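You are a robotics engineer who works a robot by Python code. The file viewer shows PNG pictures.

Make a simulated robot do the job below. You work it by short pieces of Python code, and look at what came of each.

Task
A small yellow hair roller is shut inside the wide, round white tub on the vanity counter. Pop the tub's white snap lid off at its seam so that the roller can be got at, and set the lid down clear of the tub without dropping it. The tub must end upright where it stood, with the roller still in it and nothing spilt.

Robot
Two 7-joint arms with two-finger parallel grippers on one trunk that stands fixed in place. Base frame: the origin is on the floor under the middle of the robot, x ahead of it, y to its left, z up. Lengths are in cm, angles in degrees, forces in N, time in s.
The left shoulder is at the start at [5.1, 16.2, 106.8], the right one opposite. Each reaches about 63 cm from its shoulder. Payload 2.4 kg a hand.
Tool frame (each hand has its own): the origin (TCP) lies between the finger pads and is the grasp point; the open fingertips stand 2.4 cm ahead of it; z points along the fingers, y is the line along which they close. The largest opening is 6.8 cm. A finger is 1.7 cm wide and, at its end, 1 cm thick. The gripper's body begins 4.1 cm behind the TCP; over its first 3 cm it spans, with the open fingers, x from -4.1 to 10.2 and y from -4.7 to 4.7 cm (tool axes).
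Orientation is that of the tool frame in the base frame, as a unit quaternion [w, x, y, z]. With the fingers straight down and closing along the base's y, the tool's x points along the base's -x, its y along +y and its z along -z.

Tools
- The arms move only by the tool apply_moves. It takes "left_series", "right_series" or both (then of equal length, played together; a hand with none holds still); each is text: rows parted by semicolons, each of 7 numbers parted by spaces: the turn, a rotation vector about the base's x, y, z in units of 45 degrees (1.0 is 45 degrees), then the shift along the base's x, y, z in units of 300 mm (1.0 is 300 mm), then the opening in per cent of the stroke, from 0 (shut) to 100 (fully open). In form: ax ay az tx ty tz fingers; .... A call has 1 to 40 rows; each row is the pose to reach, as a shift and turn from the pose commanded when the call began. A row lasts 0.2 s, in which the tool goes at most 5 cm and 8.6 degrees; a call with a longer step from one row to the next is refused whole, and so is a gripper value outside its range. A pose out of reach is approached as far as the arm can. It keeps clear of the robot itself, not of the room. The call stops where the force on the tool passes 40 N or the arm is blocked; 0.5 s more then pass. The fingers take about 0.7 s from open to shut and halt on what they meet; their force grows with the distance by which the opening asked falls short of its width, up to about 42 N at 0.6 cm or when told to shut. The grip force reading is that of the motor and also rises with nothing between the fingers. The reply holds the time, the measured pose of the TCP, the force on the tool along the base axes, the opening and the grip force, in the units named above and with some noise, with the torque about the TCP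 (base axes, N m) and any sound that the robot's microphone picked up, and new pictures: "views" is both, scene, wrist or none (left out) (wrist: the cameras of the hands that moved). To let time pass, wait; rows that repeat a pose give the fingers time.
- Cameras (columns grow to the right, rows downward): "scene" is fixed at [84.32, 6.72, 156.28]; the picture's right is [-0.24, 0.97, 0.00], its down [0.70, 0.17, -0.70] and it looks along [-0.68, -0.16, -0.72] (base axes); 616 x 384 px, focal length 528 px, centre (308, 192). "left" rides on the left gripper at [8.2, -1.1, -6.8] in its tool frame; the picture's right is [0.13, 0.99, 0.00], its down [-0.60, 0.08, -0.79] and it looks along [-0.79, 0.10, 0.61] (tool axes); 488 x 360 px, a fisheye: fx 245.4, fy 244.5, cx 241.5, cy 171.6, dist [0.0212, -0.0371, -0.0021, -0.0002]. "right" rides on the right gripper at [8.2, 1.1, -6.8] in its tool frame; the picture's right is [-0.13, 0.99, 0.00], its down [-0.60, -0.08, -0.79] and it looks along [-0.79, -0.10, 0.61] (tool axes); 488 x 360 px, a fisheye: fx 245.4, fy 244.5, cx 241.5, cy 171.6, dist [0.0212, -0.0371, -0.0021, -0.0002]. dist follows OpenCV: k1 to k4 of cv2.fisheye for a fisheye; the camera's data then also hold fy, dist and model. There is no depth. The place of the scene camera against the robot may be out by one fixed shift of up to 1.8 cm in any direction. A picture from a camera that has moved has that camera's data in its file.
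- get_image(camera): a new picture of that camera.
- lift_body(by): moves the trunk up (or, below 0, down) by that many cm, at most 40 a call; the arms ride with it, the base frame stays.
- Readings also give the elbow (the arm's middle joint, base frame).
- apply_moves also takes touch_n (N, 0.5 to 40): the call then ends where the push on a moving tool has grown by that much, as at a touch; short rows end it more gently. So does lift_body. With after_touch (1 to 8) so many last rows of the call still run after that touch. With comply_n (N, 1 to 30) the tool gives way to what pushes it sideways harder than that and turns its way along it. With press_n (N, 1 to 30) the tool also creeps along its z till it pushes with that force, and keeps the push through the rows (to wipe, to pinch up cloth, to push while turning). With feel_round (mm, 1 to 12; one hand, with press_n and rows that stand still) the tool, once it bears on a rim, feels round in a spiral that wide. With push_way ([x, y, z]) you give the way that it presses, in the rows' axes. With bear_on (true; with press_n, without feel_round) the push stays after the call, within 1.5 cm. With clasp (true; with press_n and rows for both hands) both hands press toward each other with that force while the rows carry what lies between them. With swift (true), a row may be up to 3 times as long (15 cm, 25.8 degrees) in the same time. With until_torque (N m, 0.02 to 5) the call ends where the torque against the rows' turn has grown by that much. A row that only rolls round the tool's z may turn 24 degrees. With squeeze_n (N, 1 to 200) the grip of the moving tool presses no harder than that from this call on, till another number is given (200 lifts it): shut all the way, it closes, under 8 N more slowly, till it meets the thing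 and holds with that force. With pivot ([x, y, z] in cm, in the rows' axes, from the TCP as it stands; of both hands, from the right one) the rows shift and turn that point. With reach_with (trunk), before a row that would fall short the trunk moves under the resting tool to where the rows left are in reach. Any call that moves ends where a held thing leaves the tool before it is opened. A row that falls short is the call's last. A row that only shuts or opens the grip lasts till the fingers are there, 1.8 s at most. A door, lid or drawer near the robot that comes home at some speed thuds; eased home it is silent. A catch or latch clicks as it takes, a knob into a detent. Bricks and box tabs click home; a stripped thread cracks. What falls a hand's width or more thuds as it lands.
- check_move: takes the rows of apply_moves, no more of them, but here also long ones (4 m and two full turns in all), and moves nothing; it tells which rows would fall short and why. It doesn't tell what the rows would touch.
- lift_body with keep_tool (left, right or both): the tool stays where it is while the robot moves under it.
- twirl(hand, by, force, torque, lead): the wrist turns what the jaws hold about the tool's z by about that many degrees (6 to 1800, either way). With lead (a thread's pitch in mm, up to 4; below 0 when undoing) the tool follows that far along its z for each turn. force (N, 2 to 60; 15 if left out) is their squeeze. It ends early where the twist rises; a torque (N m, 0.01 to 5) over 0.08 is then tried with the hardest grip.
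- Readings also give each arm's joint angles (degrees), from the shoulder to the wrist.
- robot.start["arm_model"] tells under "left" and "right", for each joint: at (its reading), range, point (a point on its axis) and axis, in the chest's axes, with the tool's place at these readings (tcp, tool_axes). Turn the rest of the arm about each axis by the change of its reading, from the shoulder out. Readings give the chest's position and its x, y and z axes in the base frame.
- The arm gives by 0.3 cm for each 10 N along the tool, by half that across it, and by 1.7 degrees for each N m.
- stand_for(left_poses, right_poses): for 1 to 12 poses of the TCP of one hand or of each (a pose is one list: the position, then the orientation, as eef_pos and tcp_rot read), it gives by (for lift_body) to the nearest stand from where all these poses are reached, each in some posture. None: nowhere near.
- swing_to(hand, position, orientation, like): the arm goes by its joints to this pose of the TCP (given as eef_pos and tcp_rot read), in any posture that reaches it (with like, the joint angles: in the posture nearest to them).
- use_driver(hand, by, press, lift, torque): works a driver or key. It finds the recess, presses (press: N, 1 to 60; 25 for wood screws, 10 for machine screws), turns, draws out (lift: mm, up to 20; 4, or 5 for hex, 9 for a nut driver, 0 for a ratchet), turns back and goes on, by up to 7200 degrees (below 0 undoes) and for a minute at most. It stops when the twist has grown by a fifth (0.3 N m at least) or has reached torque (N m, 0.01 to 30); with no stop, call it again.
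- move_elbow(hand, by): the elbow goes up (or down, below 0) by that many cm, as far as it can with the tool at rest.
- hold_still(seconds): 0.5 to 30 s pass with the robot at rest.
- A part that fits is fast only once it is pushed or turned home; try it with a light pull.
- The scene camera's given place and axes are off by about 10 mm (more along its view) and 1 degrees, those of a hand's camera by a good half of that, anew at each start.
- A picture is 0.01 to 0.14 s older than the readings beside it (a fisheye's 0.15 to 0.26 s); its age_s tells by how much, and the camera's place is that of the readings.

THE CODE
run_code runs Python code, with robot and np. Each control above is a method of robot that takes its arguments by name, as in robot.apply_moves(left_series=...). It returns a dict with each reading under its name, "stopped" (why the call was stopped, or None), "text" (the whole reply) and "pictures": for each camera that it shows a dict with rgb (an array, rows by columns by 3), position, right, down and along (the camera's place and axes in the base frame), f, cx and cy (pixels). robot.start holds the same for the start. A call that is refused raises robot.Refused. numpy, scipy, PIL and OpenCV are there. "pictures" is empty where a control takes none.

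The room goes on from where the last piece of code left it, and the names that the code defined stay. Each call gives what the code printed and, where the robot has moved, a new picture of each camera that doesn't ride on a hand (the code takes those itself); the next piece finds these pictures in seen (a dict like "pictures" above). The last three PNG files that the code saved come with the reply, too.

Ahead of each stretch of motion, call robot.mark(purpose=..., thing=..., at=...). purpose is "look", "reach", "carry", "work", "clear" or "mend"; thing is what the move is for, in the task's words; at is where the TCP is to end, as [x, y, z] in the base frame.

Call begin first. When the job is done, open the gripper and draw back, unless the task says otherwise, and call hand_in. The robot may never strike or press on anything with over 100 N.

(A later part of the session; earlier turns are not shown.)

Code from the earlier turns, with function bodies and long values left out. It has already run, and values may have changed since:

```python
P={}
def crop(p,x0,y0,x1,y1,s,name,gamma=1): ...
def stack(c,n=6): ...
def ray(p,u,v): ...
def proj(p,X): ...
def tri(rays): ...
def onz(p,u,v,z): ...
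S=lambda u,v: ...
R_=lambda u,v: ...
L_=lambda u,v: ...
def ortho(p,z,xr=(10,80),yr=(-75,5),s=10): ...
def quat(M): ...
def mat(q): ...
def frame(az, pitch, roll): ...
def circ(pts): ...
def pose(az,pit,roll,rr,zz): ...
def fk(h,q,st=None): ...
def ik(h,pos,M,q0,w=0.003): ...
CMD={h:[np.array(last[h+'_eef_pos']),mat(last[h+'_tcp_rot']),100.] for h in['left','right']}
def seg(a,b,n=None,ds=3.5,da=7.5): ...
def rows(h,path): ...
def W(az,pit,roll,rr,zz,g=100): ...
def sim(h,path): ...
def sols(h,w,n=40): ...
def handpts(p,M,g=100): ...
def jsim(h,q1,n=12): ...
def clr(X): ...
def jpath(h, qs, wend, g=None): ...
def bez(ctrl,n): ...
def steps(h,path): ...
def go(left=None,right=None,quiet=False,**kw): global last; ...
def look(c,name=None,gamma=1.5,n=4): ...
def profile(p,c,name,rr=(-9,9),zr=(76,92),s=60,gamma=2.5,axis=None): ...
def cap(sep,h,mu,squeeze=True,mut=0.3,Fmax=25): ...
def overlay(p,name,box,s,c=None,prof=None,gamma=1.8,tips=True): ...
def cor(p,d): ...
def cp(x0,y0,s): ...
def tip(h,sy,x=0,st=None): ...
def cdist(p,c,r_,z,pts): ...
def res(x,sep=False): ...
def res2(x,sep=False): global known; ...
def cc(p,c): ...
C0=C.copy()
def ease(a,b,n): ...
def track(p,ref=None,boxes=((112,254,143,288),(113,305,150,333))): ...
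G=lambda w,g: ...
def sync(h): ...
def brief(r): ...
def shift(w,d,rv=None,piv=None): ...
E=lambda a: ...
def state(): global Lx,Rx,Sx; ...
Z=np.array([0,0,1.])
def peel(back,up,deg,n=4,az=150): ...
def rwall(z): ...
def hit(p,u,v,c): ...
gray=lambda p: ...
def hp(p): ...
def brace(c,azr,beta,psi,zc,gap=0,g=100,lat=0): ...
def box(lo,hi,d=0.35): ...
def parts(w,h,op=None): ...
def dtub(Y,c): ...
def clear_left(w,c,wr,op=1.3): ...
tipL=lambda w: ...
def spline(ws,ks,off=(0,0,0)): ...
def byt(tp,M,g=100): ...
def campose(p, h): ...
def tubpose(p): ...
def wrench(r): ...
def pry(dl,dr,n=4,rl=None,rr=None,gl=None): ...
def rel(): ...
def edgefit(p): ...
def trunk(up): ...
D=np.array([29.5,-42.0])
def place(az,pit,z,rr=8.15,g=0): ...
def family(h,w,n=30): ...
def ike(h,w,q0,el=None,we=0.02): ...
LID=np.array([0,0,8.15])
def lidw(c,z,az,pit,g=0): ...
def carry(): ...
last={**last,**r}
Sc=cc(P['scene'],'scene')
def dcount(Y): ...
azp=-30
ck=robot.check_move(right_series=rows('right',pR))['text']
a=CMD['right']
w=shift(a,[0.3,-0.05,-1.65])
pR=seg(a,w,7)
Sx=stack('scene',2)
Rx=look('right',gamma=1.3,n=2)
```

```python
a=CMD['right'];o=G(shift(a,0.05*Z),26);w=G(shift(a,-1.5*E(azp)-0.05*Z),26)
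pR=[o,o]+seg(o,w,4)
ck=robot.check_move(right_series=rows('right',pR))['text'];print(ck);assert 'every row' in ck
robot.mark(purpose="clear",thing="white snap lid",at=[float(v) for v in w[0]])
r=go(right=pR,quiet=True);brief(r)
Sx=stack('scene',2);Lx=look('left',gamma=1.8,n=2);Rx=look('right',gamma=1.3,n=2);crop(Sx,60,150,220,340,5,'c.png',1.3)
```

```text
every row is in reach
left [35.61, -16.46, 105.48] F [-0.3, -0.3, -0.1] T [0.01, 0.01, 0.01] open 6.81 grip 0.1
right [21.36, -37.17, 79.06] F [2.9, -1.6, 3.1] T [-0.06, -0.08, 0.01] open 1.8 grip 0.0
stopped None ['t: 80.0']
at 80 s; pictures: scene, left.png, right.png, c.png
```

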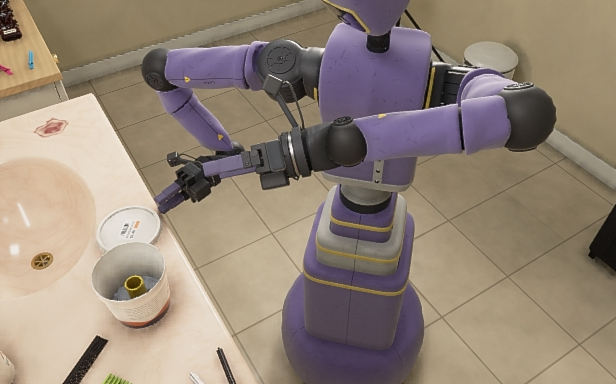

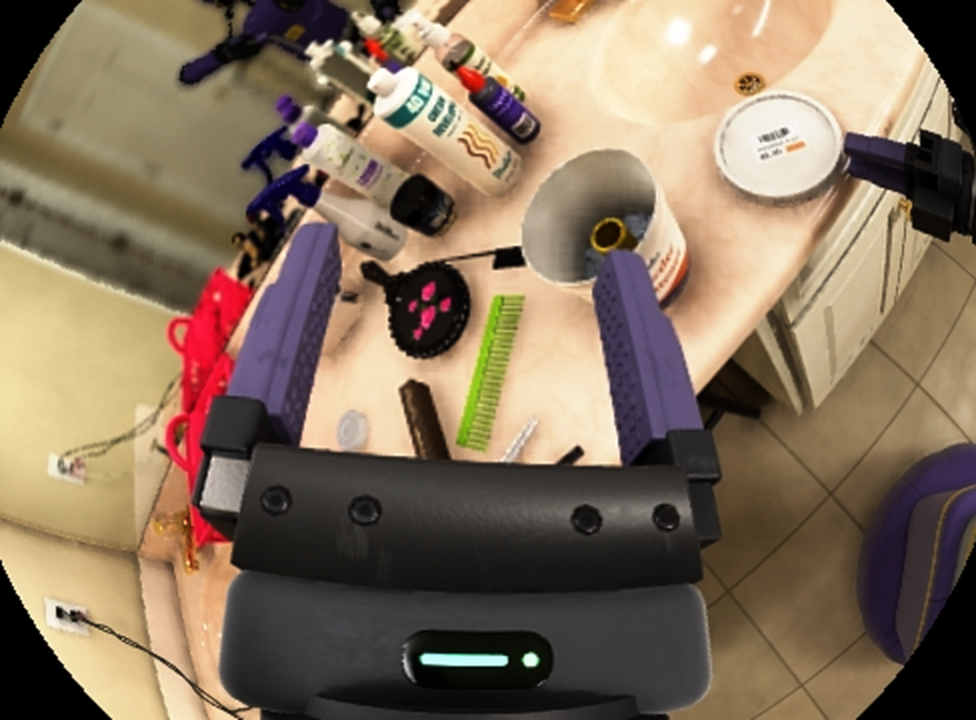

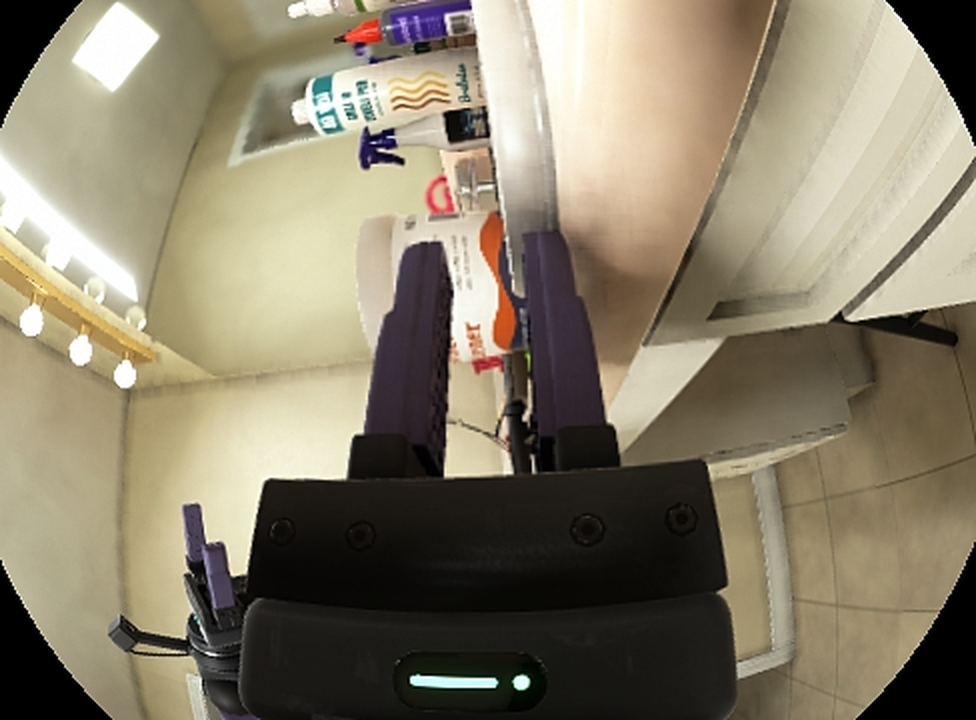

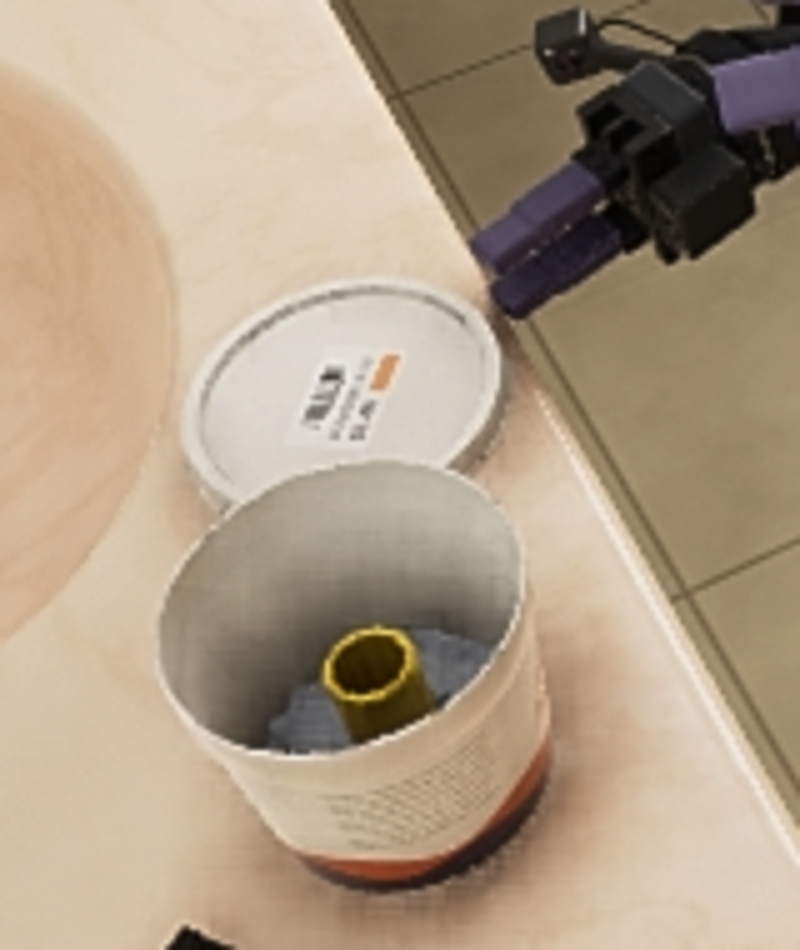

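```python
a=CMD['right'];m=G(shift(a,-1.2*E(azp)+1.8*Z),35)
for tgt,az,pit in(([18.5,-35.0,86.5],-24,6),([19.5,-36.5,86.5],-18,6),([19.5,-37,85],-15,4)):
    w=[np.array(tgt),frame(az,pit,90),100];pR=spline([a,m,w],[0,3,9])
    ck=robot.check_move(right_series=rows('right',pR))['text'];print(ck)
    if 'every row' in ck:break
assert 'every row' in ck
robot.mark(purpose="clear",thing="white snap lid",at=[float(v) for v in w[0]])
r=go(right=pR,quiet=True);brief(r)
Sx=stack('scene',3);print(track(Sx)[1]);Lx=look('left',gamma=1.8,n=2);crop(Sx,0,130,280,384,4,'c.png',1.3)
ortho(cc(Lx,'left'),78.5,xr=(10,70),yr=(-60,-5),s=14).save('b.png')
```

```text
right hand would fall short: row 9 (row 9: joint 4 at its end (1 is at the shoulder); short by 1.2 cm and 1.0 degrees; the last pose is in reach with the trunk moved by 5.0 cm; with reach_with the robot looks for a place from which the rows are in reach)
every row is in reach
left [35.6, -16.46, 105.48] F [0.1, 0.2, -0.1] T [0.0, 0.0, 0.04] open 6.81 grip 0.1
right [19.28, -36.35, 86.42] F [-0.5, -0.5, -0.8] T [0.03, -0.03, -0.01] open 6.83 grip 0.0
stopped None ['t: 82.3']
(array([ 0.45, -1.24]), array([-0.23, -0.04]), 1.0)
at 82 s; pictures: scene, left.png, c.png, b.png
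```

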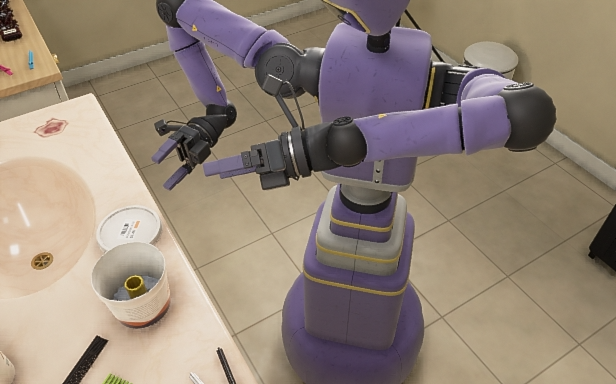

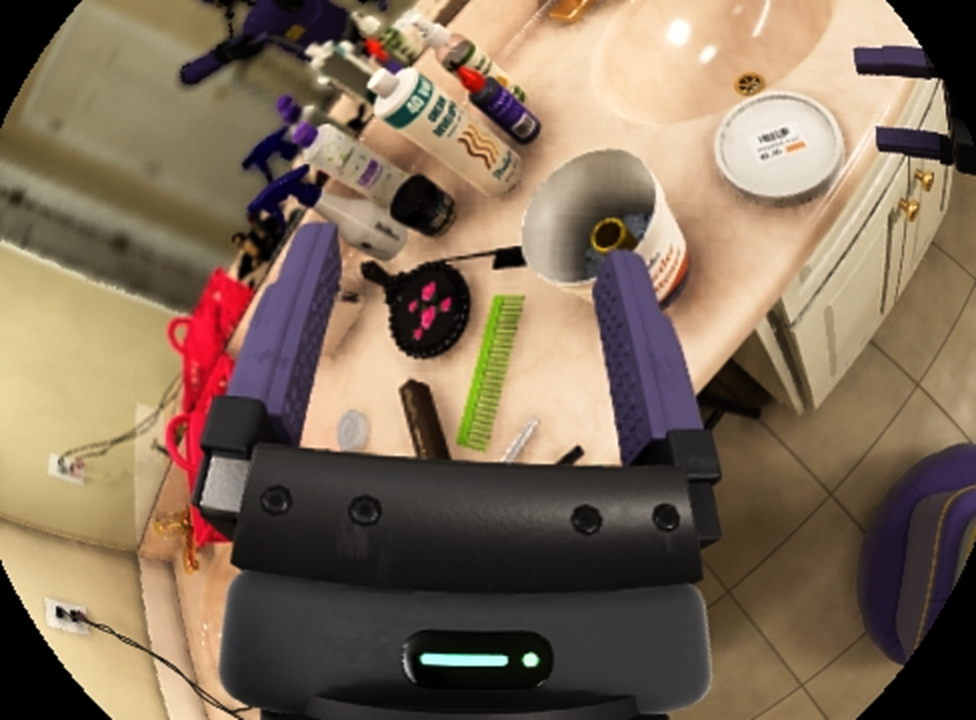

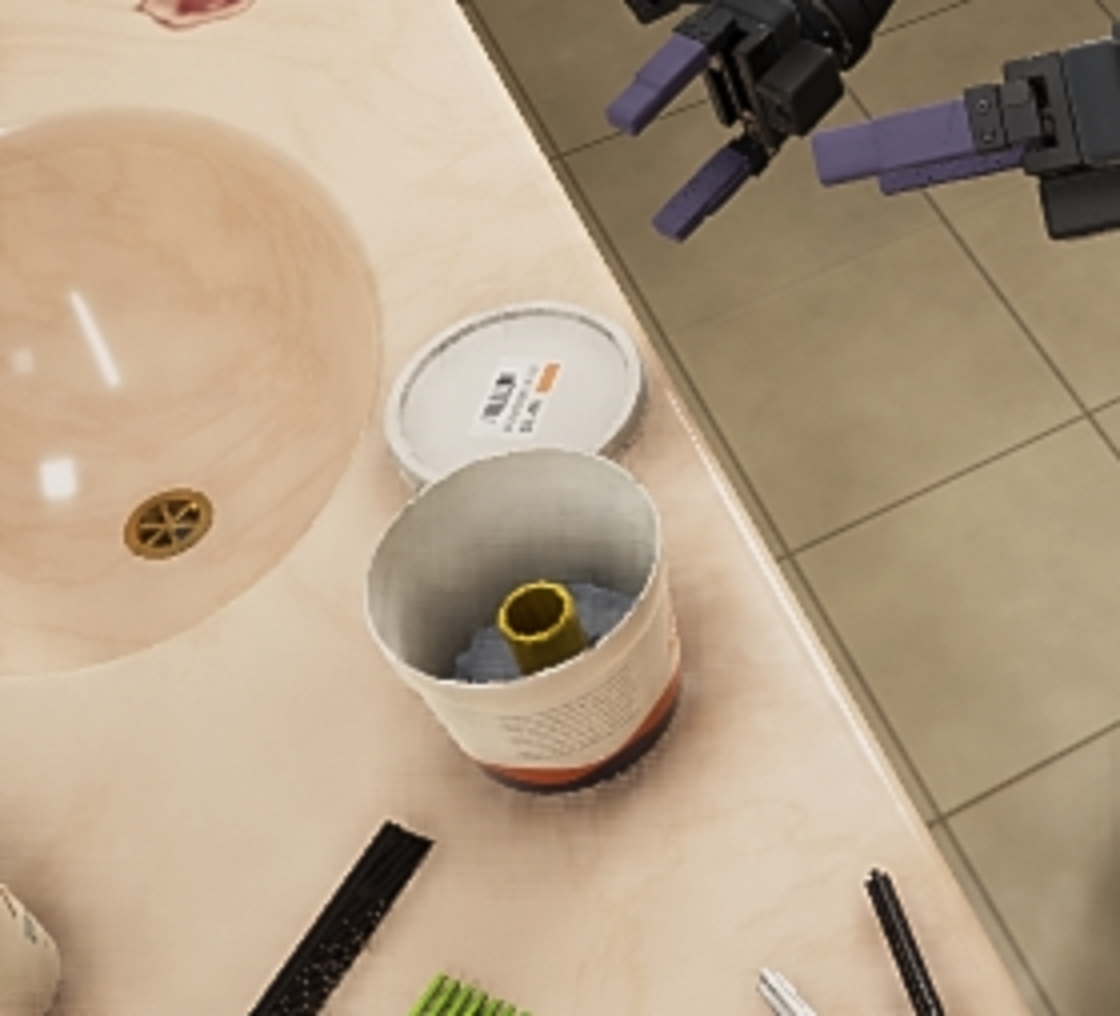

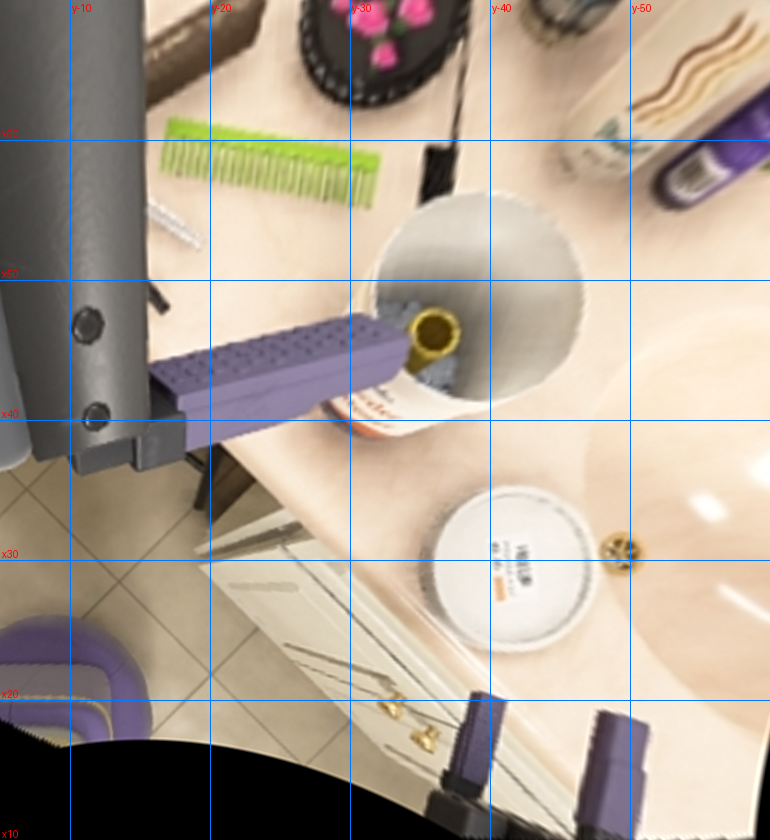

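```python
robot.mark(purpose="clear",thing="white snap lid",at=[19.3,-36.4,91.4])
r=robot.lift_body(by=5);last={**last,**r};brief(r)
```

```text
left [35.68, -16.53, 110.47] F [-1.0, 0.0, -0.6] T [-0.03, -0.02, -0.01] open 6.81 grip 0.0
right [19.54, -36.39, 91.42] F [-0.3, -0.2, 0.4] T [0.04, -0.03, 0.02] open 6.83 grip 0.0
stopped None ['t: 83.5']
at 83 s; pictures: scene
```

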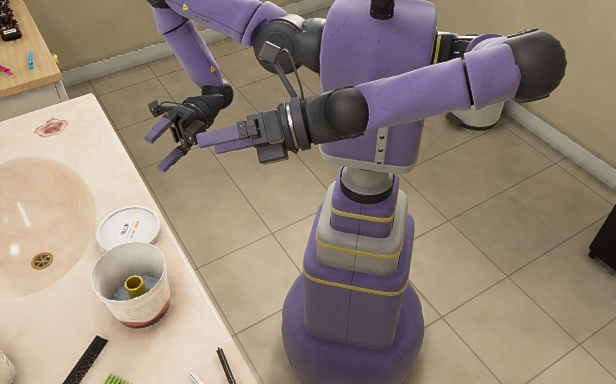

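Request:
hand_in()

```text
Handed in.
```

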